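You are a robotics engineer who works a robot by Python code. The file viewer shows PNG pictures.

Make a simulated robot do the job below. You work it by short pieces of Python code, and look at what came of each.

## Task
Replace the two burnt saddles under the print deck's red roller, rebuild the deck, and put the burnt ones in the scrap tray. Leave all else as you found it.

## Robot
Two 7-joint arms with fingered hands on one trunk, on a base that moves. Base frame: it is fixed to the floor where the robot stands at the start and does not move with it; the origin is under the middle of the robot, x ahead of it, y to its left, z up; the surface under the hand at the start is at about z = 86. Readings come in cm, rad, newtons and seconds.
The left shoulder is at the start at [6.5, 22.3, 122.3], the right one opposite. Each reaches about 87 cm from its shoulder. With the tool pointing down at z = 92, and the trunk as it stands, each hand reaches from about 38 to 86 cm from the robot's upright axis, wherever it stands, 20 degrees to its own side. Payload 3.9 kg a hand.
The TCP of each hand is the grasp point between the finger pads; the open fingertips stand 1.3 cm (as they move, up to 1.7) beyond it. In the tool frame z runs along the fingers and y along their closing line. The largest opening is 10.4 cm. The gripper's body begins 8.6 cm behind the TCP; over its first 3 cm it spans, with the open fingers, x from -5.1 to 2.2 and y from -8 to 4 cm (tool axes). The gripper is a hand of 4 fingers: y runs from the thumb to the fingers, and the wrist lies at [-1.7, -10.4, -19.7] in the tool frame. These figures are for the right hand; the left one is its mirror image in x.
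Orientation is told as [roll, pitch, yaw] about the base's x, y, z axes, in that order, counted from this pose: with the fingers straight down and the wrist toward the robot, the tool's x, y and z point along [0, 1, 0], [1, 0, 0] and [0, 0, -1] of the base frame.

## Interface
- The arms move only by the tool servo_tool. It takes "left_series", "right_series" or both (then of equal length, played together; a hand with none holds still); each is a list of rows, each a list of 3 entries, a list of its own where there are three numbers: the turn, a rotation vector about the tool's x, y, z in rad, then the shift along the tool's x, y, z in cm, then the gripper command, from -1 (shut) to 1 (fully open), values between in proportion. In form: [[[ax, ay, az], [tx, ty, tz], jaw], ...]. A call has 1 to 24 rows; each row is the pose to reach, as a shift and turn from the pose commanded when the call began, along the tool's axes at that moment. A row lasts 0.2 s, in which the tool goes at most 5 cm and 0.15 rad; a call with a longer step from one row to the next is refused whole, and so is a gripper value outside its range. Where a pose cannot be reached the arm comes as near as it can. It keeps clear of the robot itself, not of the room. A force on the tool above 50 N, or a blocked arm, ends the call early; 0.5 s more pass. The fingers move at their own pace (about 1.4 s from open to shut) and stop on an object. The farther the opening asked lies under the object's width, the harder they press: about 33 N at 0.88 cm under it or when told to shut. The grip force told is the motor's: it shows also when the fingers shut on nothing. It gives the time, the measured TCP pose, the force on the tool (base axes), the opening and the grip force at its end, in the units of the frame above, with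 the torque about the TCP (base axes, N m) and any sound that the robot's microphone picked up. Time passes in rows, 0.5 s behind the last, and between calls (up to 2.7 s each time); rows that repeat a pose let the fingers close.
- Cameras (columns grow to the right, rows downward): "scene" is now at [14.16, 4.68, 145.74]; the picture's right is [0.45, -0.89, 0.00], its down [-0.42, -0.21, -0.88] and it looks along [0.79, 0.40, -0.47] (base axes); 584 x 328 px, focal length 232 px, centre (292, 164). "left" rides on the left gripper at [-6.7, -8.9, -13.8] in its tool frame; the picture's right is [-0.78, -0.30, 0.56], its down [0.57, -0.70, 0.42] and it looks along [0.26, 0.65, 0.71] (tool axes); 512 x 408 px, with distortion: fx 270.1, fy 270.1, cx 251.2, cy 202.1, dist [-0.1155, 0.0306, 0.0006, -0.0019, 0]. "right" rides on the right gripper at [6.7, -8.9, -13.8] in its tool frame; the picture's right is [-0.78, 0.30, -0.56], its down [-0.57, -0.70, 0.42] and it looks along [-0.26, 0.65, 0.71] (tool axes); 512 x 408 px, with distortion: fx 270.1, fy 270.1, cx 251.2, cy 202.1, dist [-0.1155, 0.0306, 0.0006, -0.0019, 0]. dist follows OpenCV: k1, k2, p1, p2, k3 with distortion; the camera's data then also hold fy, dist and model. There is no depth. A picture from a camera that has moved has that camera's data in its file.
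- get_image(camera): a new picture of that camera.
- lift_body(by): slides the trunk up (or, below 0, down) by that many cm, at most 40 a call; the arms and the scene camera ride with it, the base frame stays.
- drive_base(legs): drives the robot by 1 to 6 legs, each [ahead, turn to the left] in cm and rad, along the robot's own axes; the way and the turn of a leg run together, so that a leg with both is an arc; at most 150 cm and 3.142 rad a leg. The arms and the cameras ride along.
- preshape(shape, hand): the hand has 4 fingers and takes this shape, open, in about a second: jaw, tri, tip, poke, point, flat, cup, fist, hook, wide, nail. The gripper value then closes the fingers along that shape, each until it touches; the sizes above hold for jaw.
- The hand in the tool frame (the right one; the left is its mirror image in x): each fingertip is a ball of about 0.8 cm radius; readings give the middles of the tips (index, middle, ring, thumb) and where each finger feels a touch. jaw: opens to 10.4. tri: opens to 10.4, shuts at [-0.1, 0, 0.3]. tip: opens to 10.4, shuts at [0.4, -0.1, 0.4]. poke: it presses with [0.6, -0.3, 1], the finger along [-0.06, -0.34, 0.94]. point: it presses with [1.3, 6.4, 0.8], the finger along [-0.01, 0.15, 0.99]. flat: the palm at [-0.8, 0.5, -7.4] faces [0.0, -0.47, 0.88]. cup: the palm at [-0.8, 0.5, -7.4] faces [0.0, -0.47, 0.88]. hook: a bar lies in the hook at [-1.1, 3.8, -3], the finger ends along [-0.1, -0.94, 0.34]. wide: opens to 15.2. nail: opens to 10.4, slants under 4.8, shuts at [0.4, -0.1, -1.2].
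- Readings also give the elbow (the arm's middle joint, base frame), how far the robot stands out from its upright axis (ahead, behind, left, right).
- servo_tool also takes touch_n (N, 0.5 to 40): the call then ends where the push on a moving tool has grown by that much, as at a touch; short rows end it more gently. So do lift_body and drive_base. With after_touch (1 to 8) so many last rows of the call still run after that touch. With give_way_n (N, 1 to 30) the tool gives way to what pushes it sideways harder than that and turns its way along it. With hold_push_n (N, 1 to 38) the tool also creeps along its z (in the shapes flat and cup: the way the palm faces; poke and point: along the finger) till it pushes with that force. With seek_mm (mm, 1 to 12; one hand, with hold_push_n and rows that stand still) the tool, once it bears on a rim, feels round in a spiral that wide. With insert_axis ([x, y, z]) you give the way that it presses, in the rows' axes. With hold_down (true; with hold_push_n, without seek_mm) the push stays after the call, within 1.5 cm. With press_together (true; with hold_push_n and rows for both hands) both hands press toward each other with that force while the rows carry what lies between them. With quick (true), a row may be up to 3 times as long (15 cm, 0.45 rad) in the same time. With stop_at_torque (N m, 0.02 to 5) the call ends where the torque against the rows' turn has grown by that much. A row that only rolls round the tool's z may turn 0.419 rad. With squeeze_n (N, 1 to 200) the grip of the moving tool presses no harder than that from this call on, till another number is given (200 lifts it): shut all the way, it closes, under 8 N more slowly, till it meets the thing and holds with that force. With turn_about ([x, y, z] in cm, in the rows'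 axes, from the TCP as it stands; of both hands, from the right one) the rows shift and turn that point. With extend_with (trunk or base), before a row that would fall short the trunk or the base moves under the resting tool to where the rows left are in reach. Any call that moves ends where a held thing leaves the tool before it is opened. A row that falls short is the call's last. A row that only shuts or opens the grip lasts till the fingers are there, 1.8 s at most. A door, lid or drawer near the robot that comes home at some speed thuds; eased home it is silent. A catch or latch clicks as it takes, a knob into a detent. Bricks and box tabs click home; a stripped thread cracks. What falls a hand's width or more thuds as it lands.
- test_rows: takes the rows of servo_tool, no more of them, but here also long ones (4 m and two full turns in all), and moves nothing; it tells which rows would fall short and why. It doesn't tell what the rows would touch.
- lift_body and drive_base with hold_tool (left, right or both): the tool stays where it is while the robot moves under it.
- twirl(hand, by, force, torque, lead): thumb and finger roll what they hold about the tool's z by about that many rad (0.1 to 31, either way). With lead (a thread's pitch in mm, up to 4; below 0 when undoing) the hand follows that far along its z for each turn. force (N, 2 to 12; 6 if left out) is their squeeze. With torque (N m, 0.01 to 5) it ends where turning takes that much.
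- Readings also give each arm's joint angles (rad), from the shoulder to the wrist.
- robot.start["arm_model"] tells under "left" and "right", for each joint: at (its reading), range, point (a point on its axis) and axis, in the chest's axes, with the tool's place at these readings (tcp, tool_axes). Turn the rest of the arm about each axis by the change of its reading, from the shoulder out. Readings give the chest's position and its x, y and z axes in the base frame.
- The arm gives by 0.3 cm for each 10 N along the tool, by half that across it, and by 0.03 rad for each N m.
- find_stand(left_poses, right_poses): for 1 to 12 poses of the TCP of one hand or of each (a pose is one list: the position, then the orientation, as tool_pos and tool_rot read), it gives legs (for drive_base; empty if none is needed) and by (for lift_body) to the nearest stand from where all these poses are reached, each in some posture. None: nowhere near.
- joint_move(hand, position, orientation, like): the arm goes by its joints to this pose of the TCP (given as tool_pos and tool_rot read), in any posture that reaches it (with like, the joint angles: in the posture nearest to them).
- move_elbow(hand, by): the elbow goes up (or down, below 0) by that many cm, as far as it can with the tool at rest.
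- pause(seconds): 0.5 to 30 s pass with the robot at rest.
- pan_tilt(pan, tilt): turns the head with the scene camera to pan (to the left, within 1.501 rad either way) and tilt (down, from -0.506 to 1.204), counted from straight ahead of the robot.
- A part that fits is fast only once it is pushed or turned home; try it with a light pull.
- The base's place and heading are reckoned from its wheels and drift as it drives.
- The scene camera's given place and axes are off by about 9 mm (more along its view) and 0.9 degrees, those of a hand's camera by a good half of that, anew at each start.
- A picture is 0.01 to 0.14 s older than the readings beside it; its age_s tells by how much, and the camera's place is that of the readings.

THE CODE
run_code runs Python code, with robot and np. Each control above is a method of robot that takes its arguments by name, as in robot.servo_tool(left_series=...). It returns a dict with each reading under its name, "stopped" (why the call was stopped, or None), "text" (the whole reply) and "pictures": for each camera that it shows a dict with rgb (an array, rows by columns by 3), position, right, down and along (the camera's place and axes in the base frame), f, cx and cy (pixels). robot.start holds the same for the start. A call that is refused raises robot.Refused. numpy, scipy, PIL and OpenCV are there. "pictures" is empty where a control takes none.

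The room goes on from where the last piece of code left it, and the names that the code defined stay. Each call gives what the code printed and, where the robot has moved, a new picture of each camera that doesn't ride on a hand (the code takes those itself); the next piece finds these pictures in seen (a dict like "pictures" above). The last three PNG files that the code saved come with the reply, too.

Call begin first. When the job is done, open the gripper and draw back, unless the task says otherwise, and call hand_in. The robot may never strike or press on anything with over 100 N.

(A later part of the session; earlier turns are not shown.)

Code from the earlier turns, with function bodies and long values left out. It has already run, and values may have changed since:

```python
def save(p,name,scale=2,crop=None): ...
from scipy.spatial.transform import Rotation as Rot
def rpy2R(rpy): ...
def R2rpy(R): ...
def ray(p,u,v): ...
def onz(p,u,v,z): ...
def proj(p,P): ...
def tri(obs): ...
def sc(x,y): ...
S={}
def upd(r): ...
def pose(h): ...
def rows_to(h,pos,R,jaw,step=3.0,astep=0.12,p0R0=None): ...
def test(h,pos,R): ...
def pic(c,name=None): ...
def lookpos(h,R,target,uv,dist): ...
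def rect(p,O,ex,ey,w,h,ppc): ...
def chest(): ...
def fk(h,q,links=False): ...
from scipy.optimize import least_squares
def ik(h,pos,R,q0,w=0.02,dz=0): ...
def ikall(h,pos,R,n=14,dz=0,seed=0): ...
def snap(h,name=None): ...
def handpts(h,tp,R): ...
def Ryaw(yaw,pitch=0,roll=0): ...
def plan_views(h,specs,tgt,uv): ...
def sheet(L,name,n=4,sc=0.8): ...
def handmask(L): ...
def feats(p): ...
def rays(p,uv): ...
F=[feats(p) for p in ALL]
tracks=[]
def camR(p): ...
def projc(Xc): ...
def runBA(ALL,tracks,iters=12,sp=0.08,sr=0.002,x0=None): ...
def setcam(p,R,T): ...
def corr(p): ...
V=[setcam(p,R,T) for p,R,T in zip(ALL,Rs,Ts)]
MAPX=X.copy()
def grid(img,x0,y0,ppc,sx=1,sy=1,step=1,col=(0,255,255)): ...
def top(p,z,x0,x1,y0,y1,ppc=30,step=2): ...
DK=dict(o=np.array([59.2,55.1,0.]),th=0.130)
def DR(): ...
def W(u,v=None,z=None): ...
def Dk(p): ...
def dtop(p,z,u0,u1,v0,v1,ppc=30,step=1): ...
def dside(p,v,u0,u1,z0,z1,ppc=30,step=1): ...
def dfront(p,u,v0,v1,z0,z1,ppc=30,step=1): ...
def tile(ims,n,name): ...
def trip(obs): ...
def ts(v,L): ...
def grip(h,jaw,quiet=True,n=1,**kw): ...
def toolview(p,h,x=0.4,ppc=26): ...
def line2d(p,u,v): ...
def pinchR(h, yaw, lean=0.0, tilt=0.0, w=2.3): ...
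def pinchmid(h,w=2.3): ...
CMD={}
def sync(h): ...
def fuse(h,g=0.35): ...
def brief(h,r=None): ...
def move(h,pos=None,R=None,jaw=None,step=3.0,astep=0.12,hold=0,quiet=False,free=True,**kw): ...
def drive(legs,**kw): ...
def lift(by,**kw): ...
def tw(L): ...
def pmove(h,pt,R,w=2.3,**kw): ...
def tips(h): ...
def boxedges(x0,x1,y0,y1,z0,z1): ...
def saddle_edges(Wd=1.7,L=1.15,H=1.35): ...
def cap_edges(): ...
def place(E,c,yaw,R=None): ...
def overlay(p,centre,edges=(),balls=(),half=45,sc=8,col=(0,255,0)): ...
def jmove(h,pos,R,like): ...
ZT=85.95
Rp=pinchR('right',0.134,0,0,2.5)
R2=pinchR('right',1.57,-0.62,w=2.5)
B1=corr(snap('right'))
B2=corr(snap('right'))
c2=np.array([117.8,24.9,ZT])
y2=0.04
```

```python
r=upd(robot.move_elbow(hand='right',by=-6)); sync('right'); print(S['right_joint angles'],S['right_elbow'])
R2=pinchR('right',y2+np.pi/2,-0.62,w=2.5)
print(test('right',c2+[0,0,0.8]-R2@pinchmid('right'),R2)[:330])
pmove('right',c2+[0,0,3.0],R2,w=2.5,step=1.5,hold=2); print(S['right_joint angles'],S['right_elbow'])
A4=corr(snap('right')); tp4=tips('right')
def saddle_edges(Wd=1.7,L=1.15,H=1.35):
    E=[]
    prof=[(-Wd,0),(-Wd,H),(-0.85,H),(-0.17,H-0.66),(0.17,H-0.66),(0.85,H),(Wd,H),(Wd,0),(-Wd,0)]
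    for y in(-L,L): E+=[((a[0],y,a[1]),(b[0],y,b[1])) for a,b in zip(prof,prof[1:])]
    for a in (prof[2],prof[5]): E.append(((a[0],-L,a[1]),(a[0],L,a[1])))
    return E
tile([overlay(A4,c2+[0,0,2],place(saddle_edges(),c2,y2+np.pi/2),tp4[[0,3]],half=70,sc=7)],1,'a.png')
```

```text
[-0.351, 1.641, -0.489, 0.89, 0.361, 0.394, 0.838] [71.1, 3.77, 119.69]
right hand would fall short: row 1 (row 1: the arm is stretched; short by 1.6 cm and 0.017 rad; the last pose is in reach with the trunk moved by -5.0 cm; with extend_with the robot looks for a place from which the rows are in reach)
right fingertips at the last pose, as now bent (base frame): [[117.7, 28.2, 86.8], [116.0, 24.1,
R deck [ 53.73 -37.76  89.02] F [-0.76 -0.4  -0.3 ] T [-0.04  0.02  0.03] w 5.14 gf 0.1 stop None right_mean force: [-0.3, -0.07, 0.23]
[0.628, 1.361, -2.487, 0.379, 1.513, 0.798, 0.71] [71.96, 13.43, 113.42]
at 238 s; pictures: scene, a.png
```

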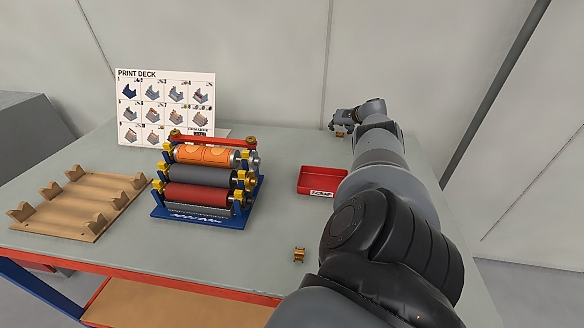

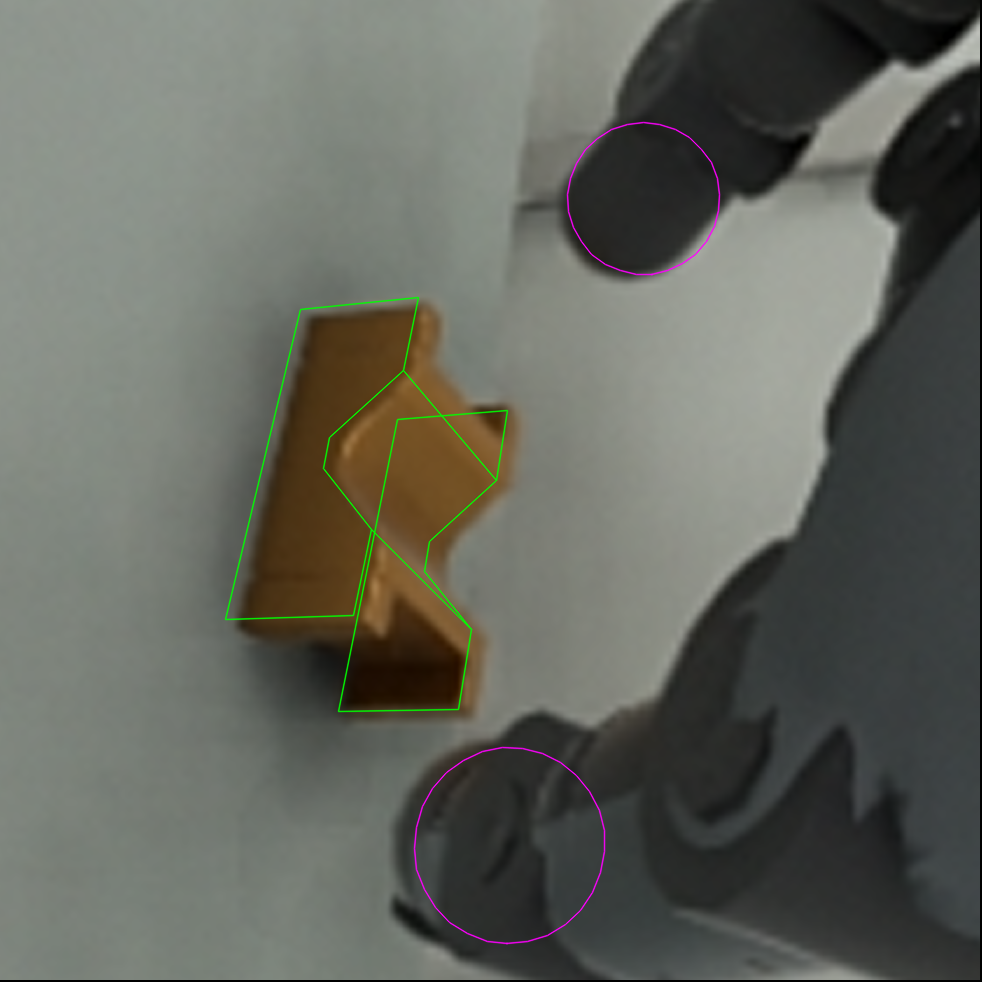

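```python
pmove('right',c2+[-1,0,4.0],R2,w=2.5,step=1.5)
lift(-6,hold_tool='right'); print(S['right_joint angles'],S['right_elbow'],S['right_tool_pos'])
c2=c2+[0.1,-0.08,0]
print(test('right',c2+[0,0,0.6]-R2@pinchmid('right'),R2)[:330])
pmove('right',c2+[0,0,1.8],R2,w=2.5,step=0.8)
r=pmove('right',c2+[0,0,0.4],R2,w=2.5,step=0.1,touch_n=2.0,free=False)
print(tips('right')[[0,3]],S['right_joint angles'])
A4=corr(snap('right')); tp4=tips('right')
tile([overlay(A4,c2+[0,0,1],place(saddle_edges(),c2,y2+np.pi/2),tp4[[0,3]],half=70,sc=7)],1,'a.png')
```

```text
R deck [ 53.04 -37.76  89.81] F [-0.02 -0.91 -0.1 ] T [-0.01  0.01  0.02] w 5.14 gf 0.1 stop None
chest [20.04, 10.74, 113.29] None
[1.056, 1.696, -2.435, 0.803, 1.112, 0.66, 0.616] [72.5, 11.28, 117.59] [117.05, 24.59, 90.48]
every row is in reach
right fingertips at the last pose, as now bent (base frame): [[117.9, 28.3, 86.6], [116.2, 24.3, 91.3], [117.2, 23.5, 93.0], [117.7, 21.4, 86.3]]
R deck [ 54.08 -37.86  87.73] F [-1.04  0.54 -0.5 ] T [-0.04  0.04  0.02] w 5.14 gf 0.0 stop None
R deck [ 54.05 -37.73  87.18] F [-0.29  0.85  0.8 ] T [-0.01  0.05  0.01] w 5.14 gf 0.2 stop stopped in row 4 (right hand): the force on the tool changed by as much as was asked; the commanded pose now lies on the row's line, as far along as the tool got stopped in row 4 (right hand): the force on the tool changed by as much as was asked; the commanded pose now lies on the row's line, as far along as the tool got right_touch: [-, -, -, [0.4, -3.96, 1.3]]
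[[117.8   28.32  87.3 ]
 [117.67  21.37  87.02]] [0.887, 1.606, -2.368, 0.649, 1.168, 0.717, 0.677]
at 244 s; pictures: scene, a.png
```

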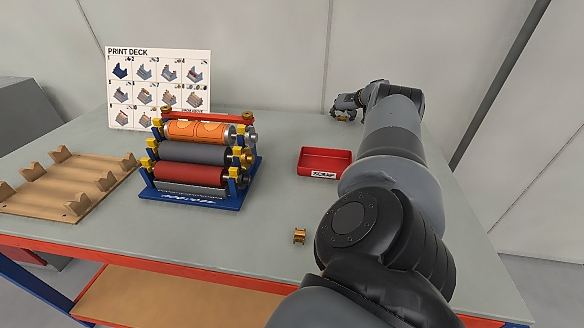

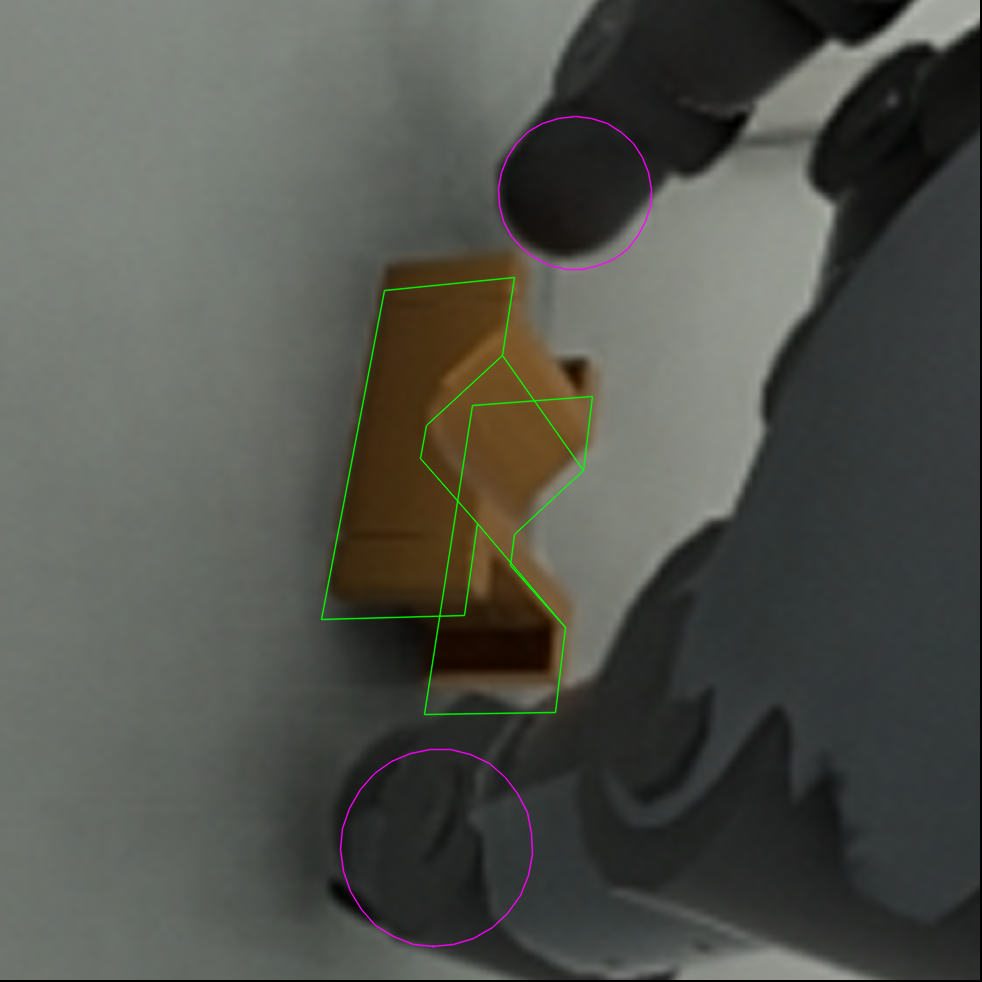

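```python
c2=c2+[0.0,0.25,0]; y2=0.08
R2=pinchR('right',y2+np.pi/2,-0.62,0.05,w=2.5)
print((R2@[0.83,1.6,0.42]-R2@[0,-1.85,0.3]))
pmove('right',c2+[0,0,1.6],R2,w=2.5,step=0.5,jaw=-0.3,hold=3)
r=pmove('right',c2+[0,0,0.4],R2,w=2.5,step=0.1,touch_n=2.0,free=False)
print(tips('right')[[0,3]])
A4=corr(snap('right')); tp4=tips('right')
tile([overlay(A4,c2+[0,0,1],place(saddle_edges(),c2,y2+np.pi/2),tp4[[0,3]],half=70,sc=7)],1,'a.png')
```

```text
[-0.27  3.53 -0.31]
R deck [ 54.25 -37.59  87.53] F [0.15 0.38 0.1 ] T [-0.    0.04  0.01] w 3.6 gf 0.1 stop None right_mean force: [-0.18, 0.38, -0.11]
R deck [ 54.35 -37.76  87.03] F [0.21 0.78 1.3 ] T [ 0.07  0.   -0.01] w 3.48 gf 0.0 stop stopped in row 7 (right hand): the force on the tool changed by as much as was asked; the commanded pose now lies on the row's line, as far along as the tool got stopped in row 7 (right hand): the force on the tool changed by as much as was asked; the commanded pose now lies on the row's line, as far along as the tool got right_touch: [[1.32, 2.55, 1.44], -, -, -]
[[118.08  27.57  86.86]
 [118.14  22.19  87.25]]
at 247 s; pictures: scene, a.png
```

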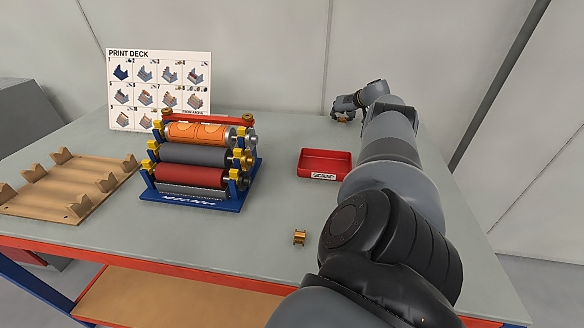

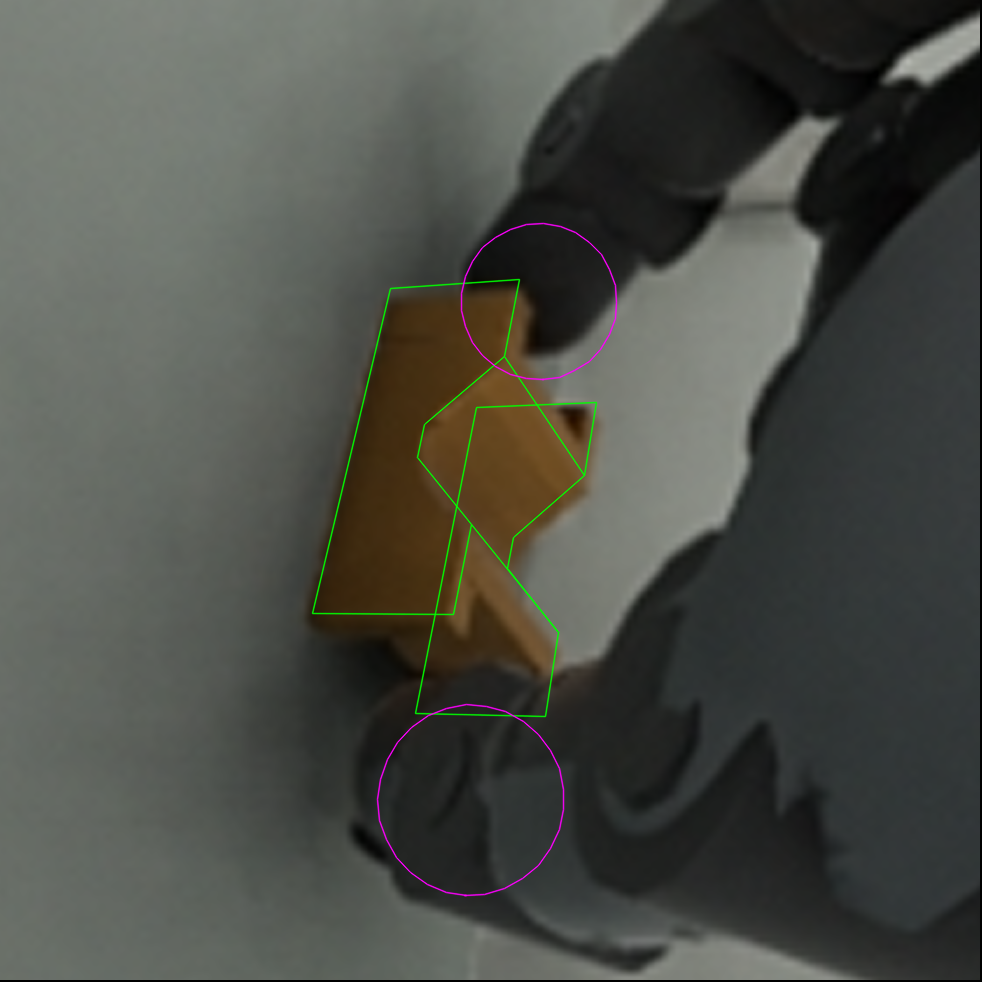

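```python
R2=pinchR('right',y2+np.pi/2,-0.62,-0.015,w=2.5)
print((R2@[0.83,1.6,0.42]-R2@[0,-1.85,0.3]))
c2=c2+[0,-0.1,0]
pmove('right',c2+[0,0,1.4],R2,w=2.5,step=0.5,hold=1)
r=pmove('right',c2+[0,0,0.4],R2,w=2.5,step=0.1,touch_n=2.2,free=False)
print(tips('right')[[0,3]])
grip('right',-1,squeeze_n=10,n=4); brief('right'); print(tips('right')[[0,3]],S['right_fingertips'])
move('right',CMD['right'][0]+[-0.5,0,2.5],step=0.3,hold=3)
A5=corr(snap('right')); tp5=tips('right'); mid=tp5[[0,3]].mean(0); brief('right')
tile([overlay(A5,mid,place(saddle_edges(),c2+[-0.5,0,2.5],y2+np.pi/2),tp5[[0,3]],half=60,sc=7)],1,'a.png')
```

```text
[-0.27  3.54 -0.08]
R deck [ 53.98 -37.62  87.24] F [-0.22 -0.88  0.2 ] T [-0.02  0.   -0.02] w 3.67 gf 0.1 stop None
R deck [ 53.97 -37.61  87.23] F [0.01 0.1  0.7 ] T [-0.05  0.01  0.01] w 3.5 gf 0.0 stop stopped in row 7 (right hand): the force on the tool changed by as much as was asked; the commanded pose now lies on the row's line, as far along as the tool got stopped in row 7 (right hand): the force on the tool changed by as much as was asked; the commanded pose now lies on the row's line, as far along as the tool got right_touch: [-, -, -, [0.42, -3.1, 1.37]]
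[[117.56  27.6   87.22]
 [117.81  22.3   87.15]]
R deck [ 54.02 -37.61  87.04] F [-0.04 -0.3   0.2 ] T [0.03 0.04 0.03] w 2.01 gf 4.3 stop None right_mean force: [0.07, -0.24, 0.89] right_touch: [[0.8, 1.07, 0.49], -, -, [0.12, -1.64, 0.08]]
[[117.72  26.57  87.04]
 [118.01  23.03  87.14]] [[0.72, 1.5, 0.4], [-1.11, -0.3, -5.27], [-3.01, -0.71, -5.94], [-0.12, -1.95, 0.29]]
R deck [ 53.57 -37.56  89.52] F [-0.23  0.54 -1.  ] T [0.   0.01 0.01] w 1.76 gf 9.4 stop None right_mean force: [0.35, 0.41, -1.0] right_touch: [[0.7, 1.0, 0.38], -, -, [0.05, -1.46, 0.18]]
R deck [ 53.56 -37.54  89.51] F [-0.45 -0.34 -0.5 ] T [ 0.    0.01 -0.01] w 1.76 gf 10.0 stop None right_mean force: [0.05, 0.28, -0.52] right_touch: [[0.69, 1.04, 0.32], -, -, [0.0, -1.4, 0.18]]
at 255 s; pictures: scene, a.png
```

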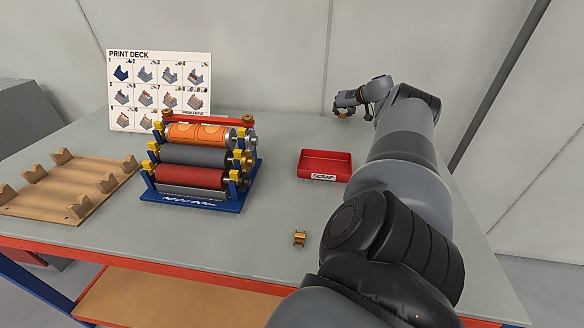

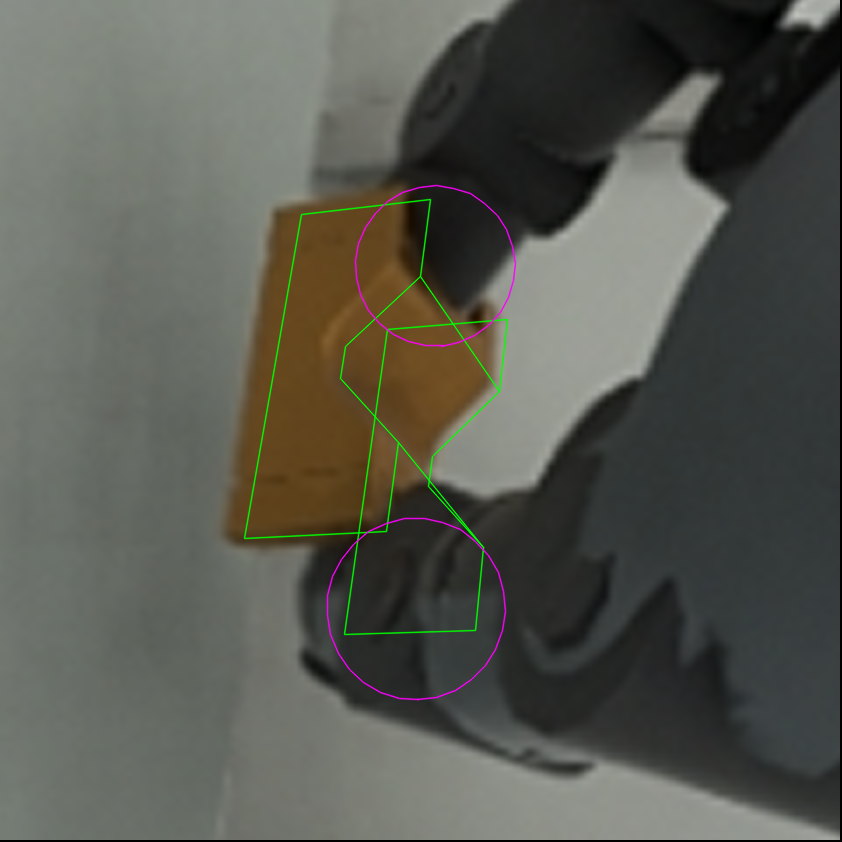

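```python
move('right',CMD['right'][0]+[-10,0,8],step=1.5,quiet=True)
lift(17)
print(test('right',[82,22,115],R2)[:300])
move('right',[82,22,115],step=2.0); print(S['right_joint angles'],S['right_elbow'],S['stands out'])
```

```text
chest [20.14, 10.71, 128.92] None
right hand would fall short: row 2, 3 (row 2: joint 2 at its end (1 is at the shoulder); short by 7.5 cm and 0.0 rad; another posture of the arm reaches the last pose; with extend_with the robot looks for a place from which the rows are in reach)
right fingertips at the last pose, as now bent (base 
!! off target [15.75  2.1   0.04] [-0.  0. -0.]
R deck [ 33.91 -35.76 114.51] F [ 0.05 -0.41 -0.8 ] T [-0.04 -0.01 -0.02] w 1.85 gf 10.3 stop None right hand out of reach, approached as far as the arm can: row 6 (row 6: joint 2 at its end (1 is at the shoulder); short by 2.1 cm and 0.0 rad) right_touch: [[0.65, 1.02, 0.39], -, -, [0.07, -1.38, 0.19]]
[0.757, 2.559, -1.658, 2.028, 1.148, 0.19, 0.141] [59.87, -2.65, 147.77] [60.0, 24.1, 57.8, 73.9]
at 261 s; pictures: scene
```

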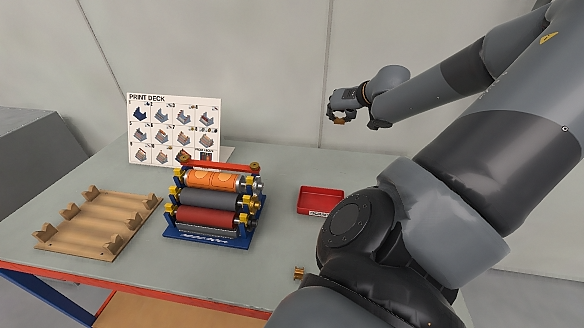

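```python
def elbow(h,by):
    r=upd(robot.move_elbow(hand=h,by=float(by))); sync(h); print(S[h+'_joint angles'],S[h+'_elbow'],r['stopped']); return r
elbow('right',-22); brief('right')
print(test('right',[82,30,115],R2)[:300])
```

```text
[0.899, 2.56, -1.761, 2.0, 0.867, 0.162, 0.347] [60.0, -3.91, 146.07] None
R deck [ 33.92 -35.78 114.52] F [-0.07 -0.5  -0.3 ] T [-0.03  0.   -0.02] w 1.85 gf 9.8 stop None right hand out of reach, approached as far as the arm can: row 1 right_touch: [[0.69, 1.03, 0.37], -, -, [0.01, -1.41, 0.22]]
right hand would fall short: row 1, 2 (row 1: joint 2 at its end (1 is at the shoulder); short by 8.2 cm and 0.0 rad; another posture of the arm reaches the last pose; with extend_with the robot looks for a place from which the rows are in reach)
right fingertips at the last pose, as now bent (base
at 262 s; pictures: scene
```

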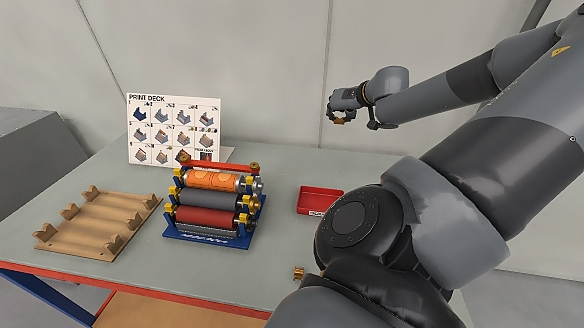

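```python
move('right',[104,27,108],step=2.0); print(S['right_joint angles'],S['right_elbow'])
elbow('right',-22); brief('right')
print(test('right',[84,30,110],R2)[:300])
```

```text
R deck [ 40.52 -33.95 107.42] F [ 0.06 -0.31 -0.4 ] T [-0.01 -0.02  0.04] w 1.86 gf 10.1 stop None right_touch: [[0.66, 1.05, 0.45], -, -, [0.09, -1.4, 0.14]]
[1.185, 2.255, -2.032, 1.698, 1.004, 0.152, 0.162] [66.72, -0.69, 140.51]
[2.206, 2.538, -2.471, 1.311, -1.004, 0.478, 1.616] [65.01, -4.44, 128.22] None
R deck [ 40.51 -33.93 107.38] F [-0.03 -0.2  -0.1 ] T [ 0.03 -0.01  0.  ] w 1.86 gf 10.2 stop None right hand out of reach, approached as far as the arm can: row 1 right_touch: [[0.75, 0.97, 0.31], -, -, [0.1, -1.39, 0.16]]
right hand would fall short: row 3 (row 3: joint 2 at its end (1 is at the shoulder); short by 5.3 cm and 0.0 rad; another posture of the arm reaches the last pose; with extend_with the robot looks for a place from which the rows are in reach)
right fingertips at the last pose, as now bent (base fra
at 267 s; pictures: scene
```

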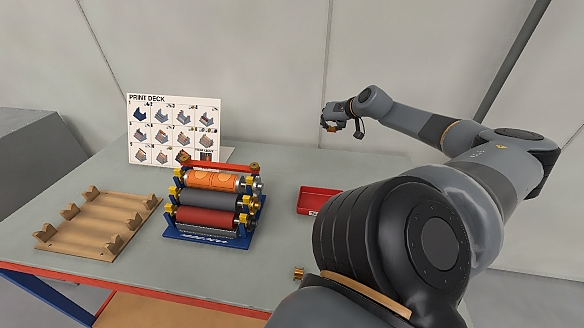

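```python
def jpath(h,q0,q1,n=12):
    out=[]
    for s in np.linspace(0,1,n):
        p,R,pts,_=fk(h,np.array(q0)*(1-s)+np.array(q1)*s,True); out.append(np.r_[p,R[:,2],pts[3],pts[5]])
    return np.array(out)
q0=S['right_joint angles']
for tgt in ([84,30,116],):
  for o in ikall('right',tgt,R2,n=20):
    J=jpath('right',q0,o[0],20); print(o[0],round(float(o[1]),2),o[2],'min',J[:,:3].min(0),'max',J[:,:3].max(0),'zaxis max',J[:,5].max().round(2))
```

```text
[-0.44  0.62  1.13  2.18 -2.13  1.35  2.35] 0.33 [ 58.4   -3.47 109.33] min [ 60.07  26.86 107.99] max [104.51  62.83 126.64] zaxis max -0.58
[ 1.9   0.25  1.85  2.22 -0.87 -1.54 -2.47] 0.29 [ 48.9   41.14 140.31] min [ 42.64 -16.56 107.99] max [107.03  46.45 196.29] zaxis max 0.97
[-0.44  0.58  0.87  2.48  0.76 -1.38 -0.47] 0.04 [ 57.39  -2.92 108.23] min [ 66.95  26.86 107.99] max [106.1   70.54 140.7 ] zaxis max -0.09
[2.28 0.42 2.24 2.49 2.35 1.27 0.1 ] 0.02 [ 49.02  35.63 150.42] min [ 28.71 -29.64 107.99] max [104.12  46.46 183.66] zaxis max 0.38
at 267 s; pictures: none, as the robot has not moved
```

```python
lift(12)
print(jpath('right',S['right_joint angles'],[-0.44,0.62,1.13,2.18,-2.13,1.35,2.35],9)[:,:3])
try: jmove('right',[86,32,126],R2,[-0.44,0.62,1.13,2.18,-2.13,1.35,2.35])
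except robot.Refused as e: print(e)
```

```text
chest [20.09, 10.73, 140.95] None
[[104.13  26.85 119.83]
 [102.59  35.45 134.5 ]
 [ 93.09  48.63 139.32]
 [ 79.53  58.71 136.91]
 [ 66.99  62.76 133.54]
 [ 60.67  62.22 132.73]
 [ 63.53  58.28 132.98]
 [ 73.72  48.68 131.12]
 [ 84.16  29.99 127.91]]
it found no way there; nothing moved
at 269 s; pictures: scene
```

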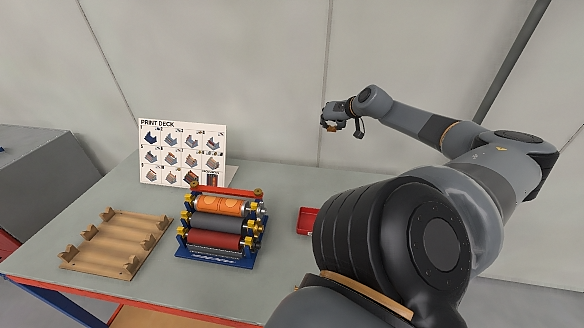

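```python
def dev(J):
    a,b=J[0,:3],J[-1,:3]; d=b-a; t=np.clip((J[:,:3]-a)@d/(d@d+1e-9),0,1); return np.linalg.norm(J[:,:3]-a-t[:,None]*d,axis=1).max()
q0=S['right_joint angles']; res=[]
for tgt in ([100,35,126],[92,45,128],[82,52,128],[72,58,128],[65,55,128]):
  for dy in (0,0.5):
    Rt=Rot.from_euler('z',dy).as_matrix()@R2
    for o in ikall('right',tgt,Rt,n=8):
        if o[0][0]<1.0:
            J=jpath('right',q0,o[0],20); res.append((dev(J),tgt,dy,o[0],o[1],J[:,2].min(),J[:,5].max(),J[:,0].max()))
for x in sorted(res,key=lambda x:x[0])[:8]: print(np.round(x[0],1),*x[1:4],np.array(x[4:]))
```

```text
13.8 [65, 55, 128] 0 [ 0.32  0.73  0.16  2.23 -2.85  1.71  3.  ] [  0.   119.83  -0.48 104.13]
15.0 [72, 58, 128] 0 [ 0.35  0.8   0.21  2.   -2.77  1.54  2.92] [  0.08 119.83  -0.48 104.29]
16.3 [65, 55, 128] 0.5 [ 0.12  0.88  0.33  2.13 -2.27  1.32  2.61] [  0.38 119.83  -0.59 104.27]
17.4 [72, 58, 128] 0.5 [ 0.17  1.03  0.28  1.87 -2.12  1.15  2.49] [  0.51 119.83  -0.56 104.88]
17.5 [82, 52, 128] 0 [ 0.13  0.88  0.49  1.91 -2.55  1.37  2.72] [  0.28 119.83  -0.49 104.79]
18.0 [92, 45, 128] 0 [ 0.11  2.35 -0.8   1.74 -0.61  0.02  2.25] [  0.22 119.83  -0.66 107.09]
18.5 [92, 45, 128] 0.5 [-0.29  1.24  0.61  1.42 -1.44  0.97  1.81] [  0.86 119.83  -0.52 106.88]
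18.6 [82, 52, 128] 0.5 [-0.24  1.36  0.43  1.67 -1.61  0.83  2.22] [  0.78 119.83  -0.56 106.16]
at 269 s; pictures: none, as the robot has not moved
```

```python
Rt=Rot.from_euler('z',0.5).as_matrix()@R2
try: jmove('right',[68,56,128],Rt,[0.12,0.88,0.33,2.13,-2.27,1.32,2.61])
except robot.Refused as e: print(e)
print(S['stands out'],S['left_tool_pos'])
```

```text
R deck [  8.61  -0.18 127.42] F [-0.63 -0.22 -0.7 ] T [-0.01 -0.01  0.02] w 1.86 gf 10.6 stop None right_touch: [[0.72, 1.01, 0.4], -, -, [0.06, -1.41, 0.15]]
[0.084, 1.105, 0.279, 2.011, -2.117, 1.134, 2.644] [69.81, 9.87, 129.55]
[60.0, 24.1, 57.9, 55.8] [2.9, 68.59, 128.6]
at 274 s; pictures: scene
```

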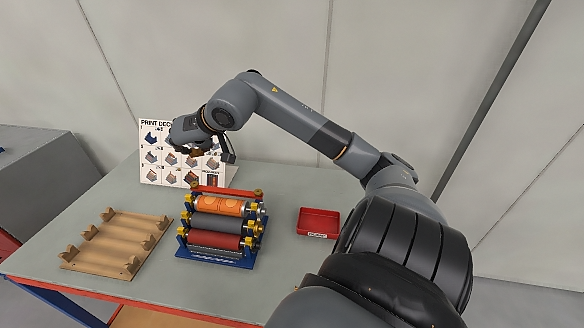

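```python
x,y,hd=S['robot x, y, heading']; T=W(-52,1,0)
a=np.arctan2(T[1]-y,T[0]-x); print(T,a)
drive([[0,a-hd],[np.hypot(y-T[1],x-T[0]),0],[0,0.134-a]])
upd(robot.pan_tilt(pan=0,tilt=0.85)); brief('right'); print(S['right_tool_pos'],S['right_tool_rot'])
```

```text
[ 7.53 49.14  0.  ] 1.8782500393559678
base [6.77, 49.13, 0.134] [-52.76   1.09   0.  ] None
R deck [  3.48 -34.05 127.56] F [-0.26  0.34 -0.4 ] T [0.03 0.01 0.01] w 1.84 gf 9.8 stop None right_touch: [[0.65, 1.07, 0.41], -, -, [0.16, -1.38, 0.08]]
[67.27, 21.64, 128.09] [-0.601, -0.139, 0.781]
at 284 s; pictures: scene
```

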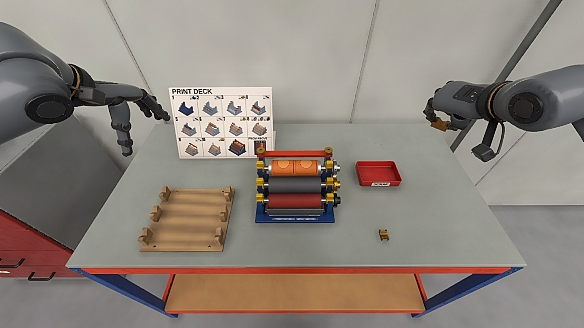

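```python
lift(-13)
R3=Rot.from_euler('z',0.134-y2).as_matrix()@R2
print(test('right',W(-5,-20,108),R3)[:250])
move('right',W(-5,-20,108),R3,step=3); print(S['right_joint angles'],S['right_elbow'])
print(test('right',W(-6,2,96),R3)[:250]); print(test('right',W(-6,2,87),R3)[:250])
```

```text
chest [7.18, 49.26, 128.12] None
every row is in reach
right fingertips at the last pose, as now bent (base frame): [[56.6, 36.1, 107.2], [54.6, 33.8, 113.0], [55.7, 33.3, 114.7], [57.1, 32.8, 107.4]]
R deck [ -4.99 -19.84 107.17] F [-0.11 -0.79 -1.1 ] T [-0.04 -0.04  0.01] w 1.84 gf 9.9 stop None right_touch: [[0.71, 1.0, 0.36], -, -, [0.05, -1.38, 0.2]]
[-0.133, 0.956, 0.148, 2.152, -1.674, 1.004, 1.887] [19.82, 4.04, 111.72]
every row is in reach
right fingertips at the last pose, as now bent (base frame): [[52.5, 57.8, 95.6], [50.5, 55.4, 101.4], [51.6, 54.9, 103.0], [53.0, 54.4, 95.7]]
every row is in reach
right fingertips at the last pose, as now bent (base frame): [[52.5, 57.8, 86.6], [50.5, 55.4, 92.4], [51.6, 54.9, 94.0], [53.0, 54.4, 86.7]]
at 289 s; pictures: scene
```

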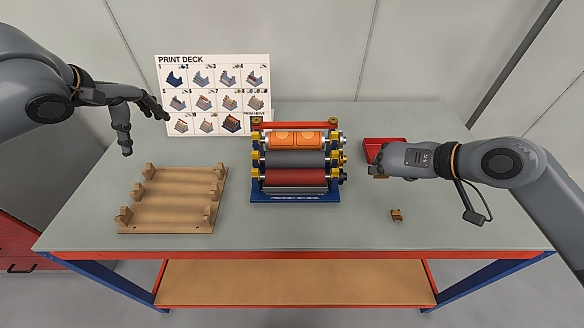

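```python
DK0=dict(o=DK['o'].copy(),th=DK['th'])
MAPD=Dk(MAPX)  # map points in deck frame
md=[];mi=[]
k=0
for ti,(X_,o) in enumerate(tracks):
    for i,uv in o:
        if e_ok:=True:
            j=np.argmin(np.linalg.norm(F[i][0]-uv,axis=1))
            if np.linalg.norm(proj(V[i],MAPX[ti])[0]-uv)<0.8: md.append(F[i][1][j]); mi.append(ti)
md=np.array(md);mi=np.array(mi); good=np.bincount(mi,minlength=len(MAPD))>=3
md=md[good[mi]];mi=mi[good[mi]]; print(len(md),good.sum())
def match(p,gate=40):
    uv,d=feats(p); dist=np.sqrt(np.maximum(2-2*d@md.T,0))
    Xw=W(MAPD); pr=proj(p,Xw); front=(Xw-p['position'])@p['along']>3
    far=np.linalg.norm(uv[:,None]-pr[mi][None],axis=2)>gate; dist[far|~front[mi][None]]=2
    b=dist.argmin(1); ok=dist[np.arange(len(b)),b]<0.33
    return uv[ok],mi[b[ok]]
def relocal(L,gate=40,mask=None):
    M=[match(p,gate) for p in L]
    if mask is not None: M=[(uv[mask[ix]],ix[mask[ix]]) for uv,ix in M]
    def f(x):
        Rz=Rot.from_euler('z',DK['th']+x[3]).as_matrix(); out=[]
        for k,(p,(uv,ix)) in enumerate(zip(L,M)):
            d=x[4+6*k:10+6*k]; R=camR(p); q=setcam(p,R@Rot.from_rotvec(d[3:]).as_matrix(),p['position']+d[:3])
            r=(proj(q,DK['o']+x[:3]+MAPD[ix]@Rz.T)-uv); n=np.linalg.norm(r,axis=1,keepdims=True)
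            out+= [(r*np.sqrt(np.log1p((n/s)**2))*s/(n+1e-9)).ravel()/0.5, d[:3]/0.07,d[3:]/0.002]
        return np.concatenate(out)
    x=np.zeros(4+6*len(L))
    for s in (8,3,1,0.5): x=least_squares(f,x,x_scale=np.r_[1,1,1,.03,np.tile([1,1,1,.03,.03,.03],len(L))]).x
    Q=[]
    for k,(p,(uv,ix)) in enumerate(zip(L,M)):
        d=x[4+6*k:10+6*k]; q=setcam(p,camR(p)@Rot.from_rotvec(d[3:]).as_matrix(),p['position']+d[:3]); Q.append(q)
        n=np.linalg.norm(proj(q,DK['o']+x[:3]+MAPD[ix]@Rot.from_euler('z',DK['th']+x[3]).as_matrix().T)-uv,axis=1); print(p['hand'],len(n),(n<1).sum(),d[:3],d[3:]*1000)
    print('shift',x[:3],'turn',round(x[3],4)); return x[:4],Q
L=[]
for pos,R in [([60.2,77,112],Ryaw(-0.5)),([67.5,80,112],Ryaw(-0.9)),([59,73,114],Ryaw(-0.2,0.2))]:
    move('left',pos,R,step=4,quiet=True); L.append(corr(snap('left')))
x,Q=relocal(L)
sheet(L,'a.png',3,1)
```

```text
3865 827
left 126 105 [ 0.03 -0.01  0.04] [0.21 1.27 0.86]
left 90 74 [-0.   -0.04 -0.04] [-0.73 -0.03 -1.03]
left 186 150 [-0.03  0.05  0.  ] [-0.91 -1.12  0.4 ]
shift [ 0.16 -0.34 -0.08] turn -0.0083
at 295 s; pictures: scene, a.png
```

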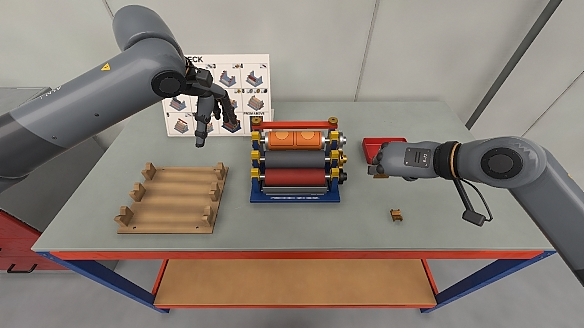

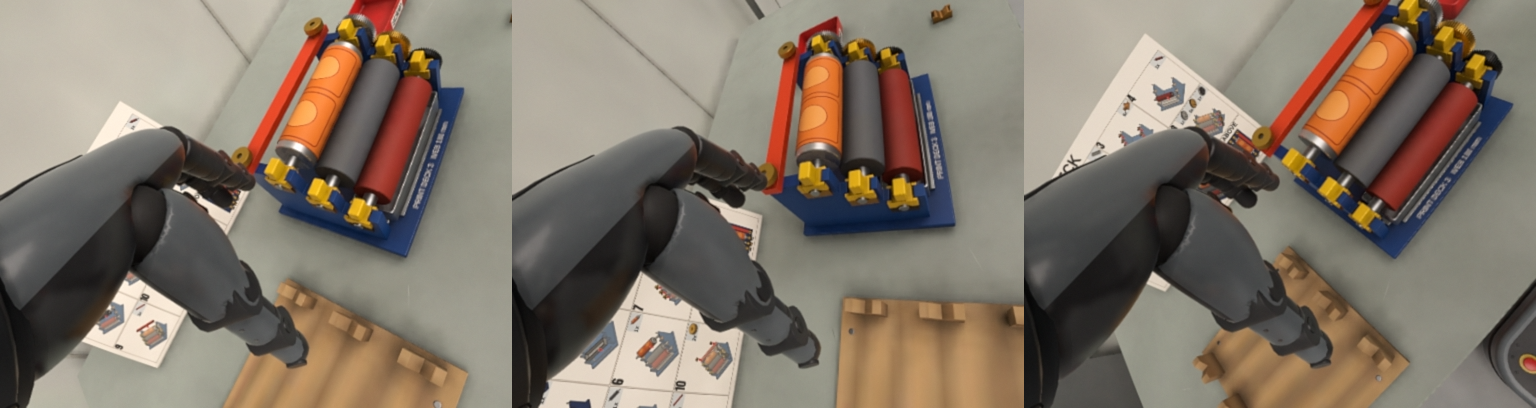

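```python
def applyshift(x):
    global V
    o0,R0_=DK['o'].copy(),DR(); DK['o']=DK['o']+x[:3]; DK['th']+=x[3]
    T=DR()@R0_.T; V=[setcam(p,T@camR(p),DK['o']+T@(p['position']-o0)) for p in V]
x[2]=0; applyshift(x); LQ=Q
move('left',[56,90,114],Ryaw(-0.3),step=4,quiet=True)
R3=Rot.from_euler('z',DK['th']-y2).as_matrix()@R2
pmove('right',W(-7,-3,98),R3,step=2.5,quiet=True)
pmove('right',W(-7,2,88.3),R3,step=2); print(S['right_joint angles'],S['right_elbow'])
r=pmove('right',W(-7,2,86.4),R3,step=0.12,touch_n=2.2,free=False)
p=corr(snap('right'))
tile([overlay(p,W(-7,2,87),place(saddle_edges(),W(-7,2,ZT),DK['th']+np.pi/2),half=60,sc=6)],1,'a.png')
```

```text
R deck [-7.15  2.04 88.24] F [ 0.57  0.53 -0.5 ] T [ 0.02  0.03 -0.01] w 1.84 gf 10.0 stop None right_touch: [[0.71, 1.04, 0.37], -, -, [-0.02, -1.42, 0.15]]
[0.033, 0.543, -0.578, 1.976, -2.545, 0.705, 2.236] [22.49, 15.02, 102.61]
R deck [-7.05  2.1  87.14] F [0.47 0.55 1.2 ] T [ 0.02 -0.   -0.02] w 1.81 gf 10.3 stop stopped in row 12 (right hand): the force on the tool changed by as much as was asked; the commanded pose now lies on the row's line, as far along as the tool got stopped in row 12 (right hand): the force on the tool changed by as much as was asked; the commanded pose now lies on the row's line, as far along as the tool got right_touch: [[0.74, 0.99, 0.39], -, -, [0.08, -1.45, 0.16]]
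at 305 s; pictures: scene, a.png
```

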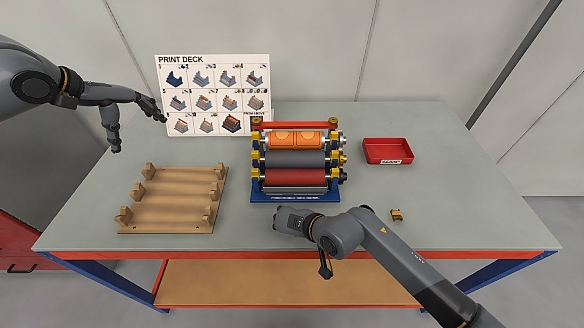

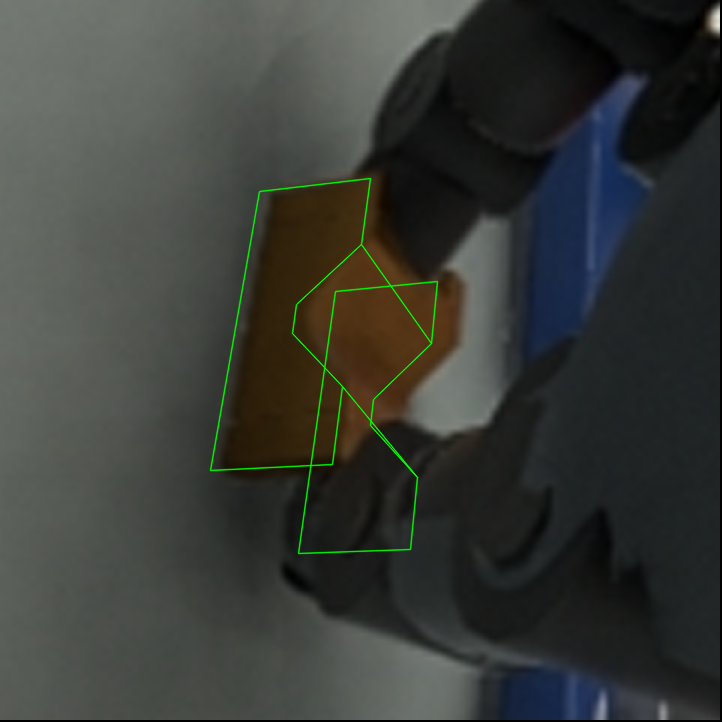

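```python
grip('right',-0.1,n=3)
move('right',CMD['right'][0]+[-1,0,7],step=1.5)
p=corr(snap('right'))
tile([overlay(p,W(-7,2,87),place(saddle_edges(),W(-7,2,ZT),DK['th']+np.pi/2),half=60,sc=6)],1,'a.png')
move('right',W(-5,-15,108),step=3,quiet=True)
move('right',W(2,-30,110),Ryaw(1.2),step=3); print(S['right_joint angles'],S['right_elbow'])
RK=[]
for uvz,R in [((2,48,104),Ryaw(0.0,0.35)),((10,46,106),Ryaw(-0.7,0.3)),((2,36,106),Ryaw(0.3,0.45))]:
    move('left',W(*uvz),R,step=4,quiet=True); RK.append(corr(snap('left')))
sheet(RK,'b.png',3,1)
```

```text
R deck [-8.07  2.17 94.02] F [ 0.46 -0.36 -0.1 ] T [ 0.01 -0.02  0.01] w 4.66 gf 0.1 stop None
R deck [  1.68 -29.79 109.71] F [-0.4  -0.76 -0.1 ] T [-0.01  0.    0.03] w 4.66 gf 0.0 stop None
[0.438, 1.049, -0.04, 1.48, -1.557, 1.532, 2.227] [32.73, 5.95, 116.68]
at 320 s; pictures: scene, a.png, b.png
```

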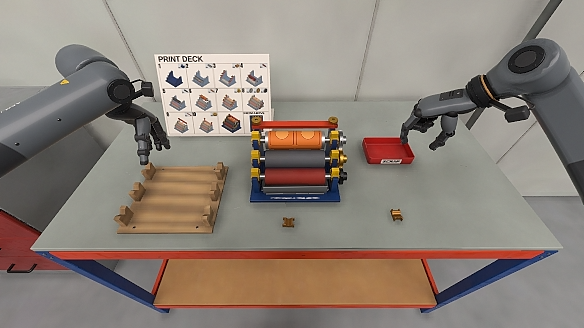

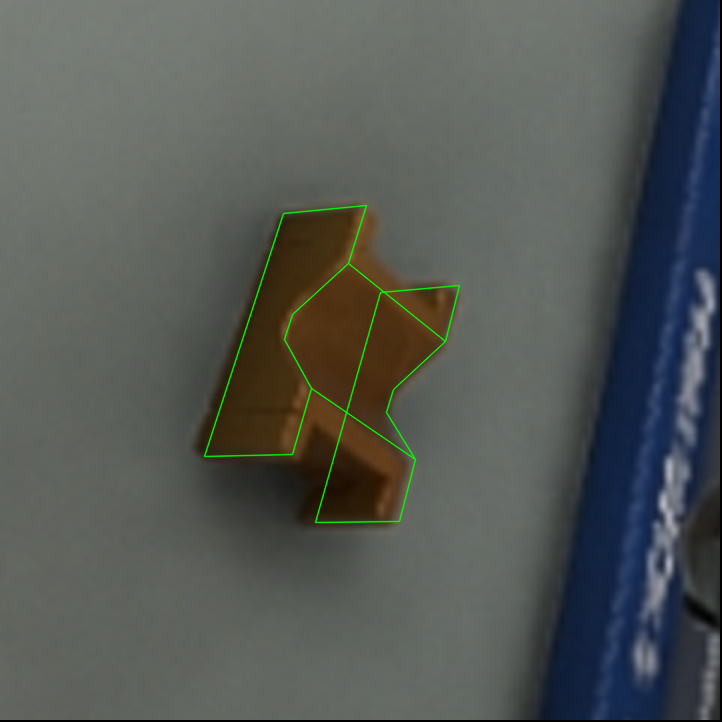

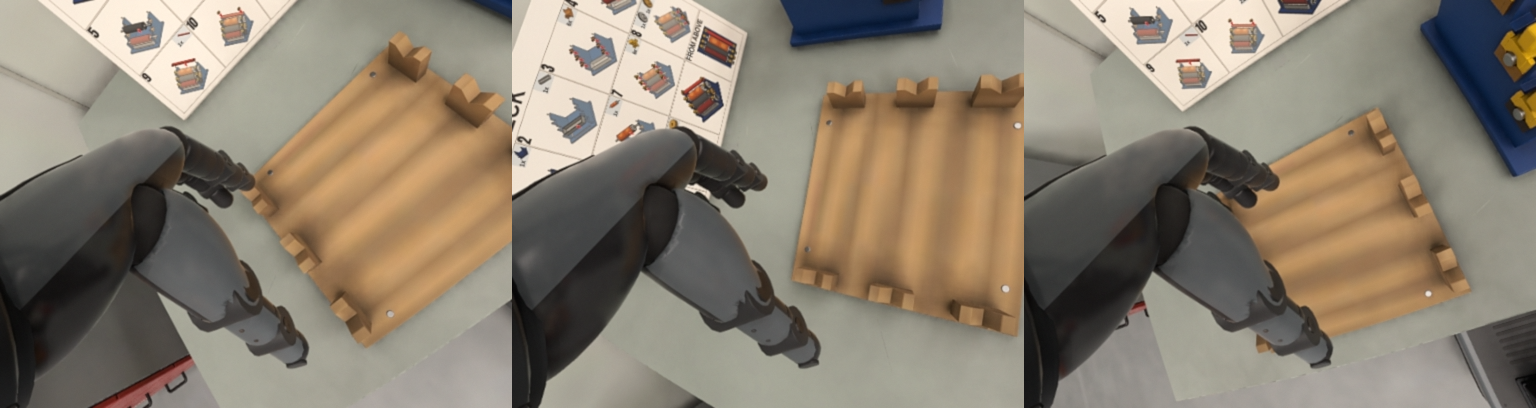

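```python
for p in RK: print(Dk(p['position']))
tile([dtop(p,91.0,-13,18,20,53,24,2) for p in RK]+[dtop(RK[1],86.4,-13,18,20,53,24,2)],2,'a.png')
tile([dside(p,25,-12,17,84,95,45) for p in RK[:2]],1,'b.png')
```

```text
[ -2.07  42.31 119.65]
[  2.62  44.98 121.91]
[  1.38  29.39 122.39]
at 320 s; pictures: a.png, b.png
```

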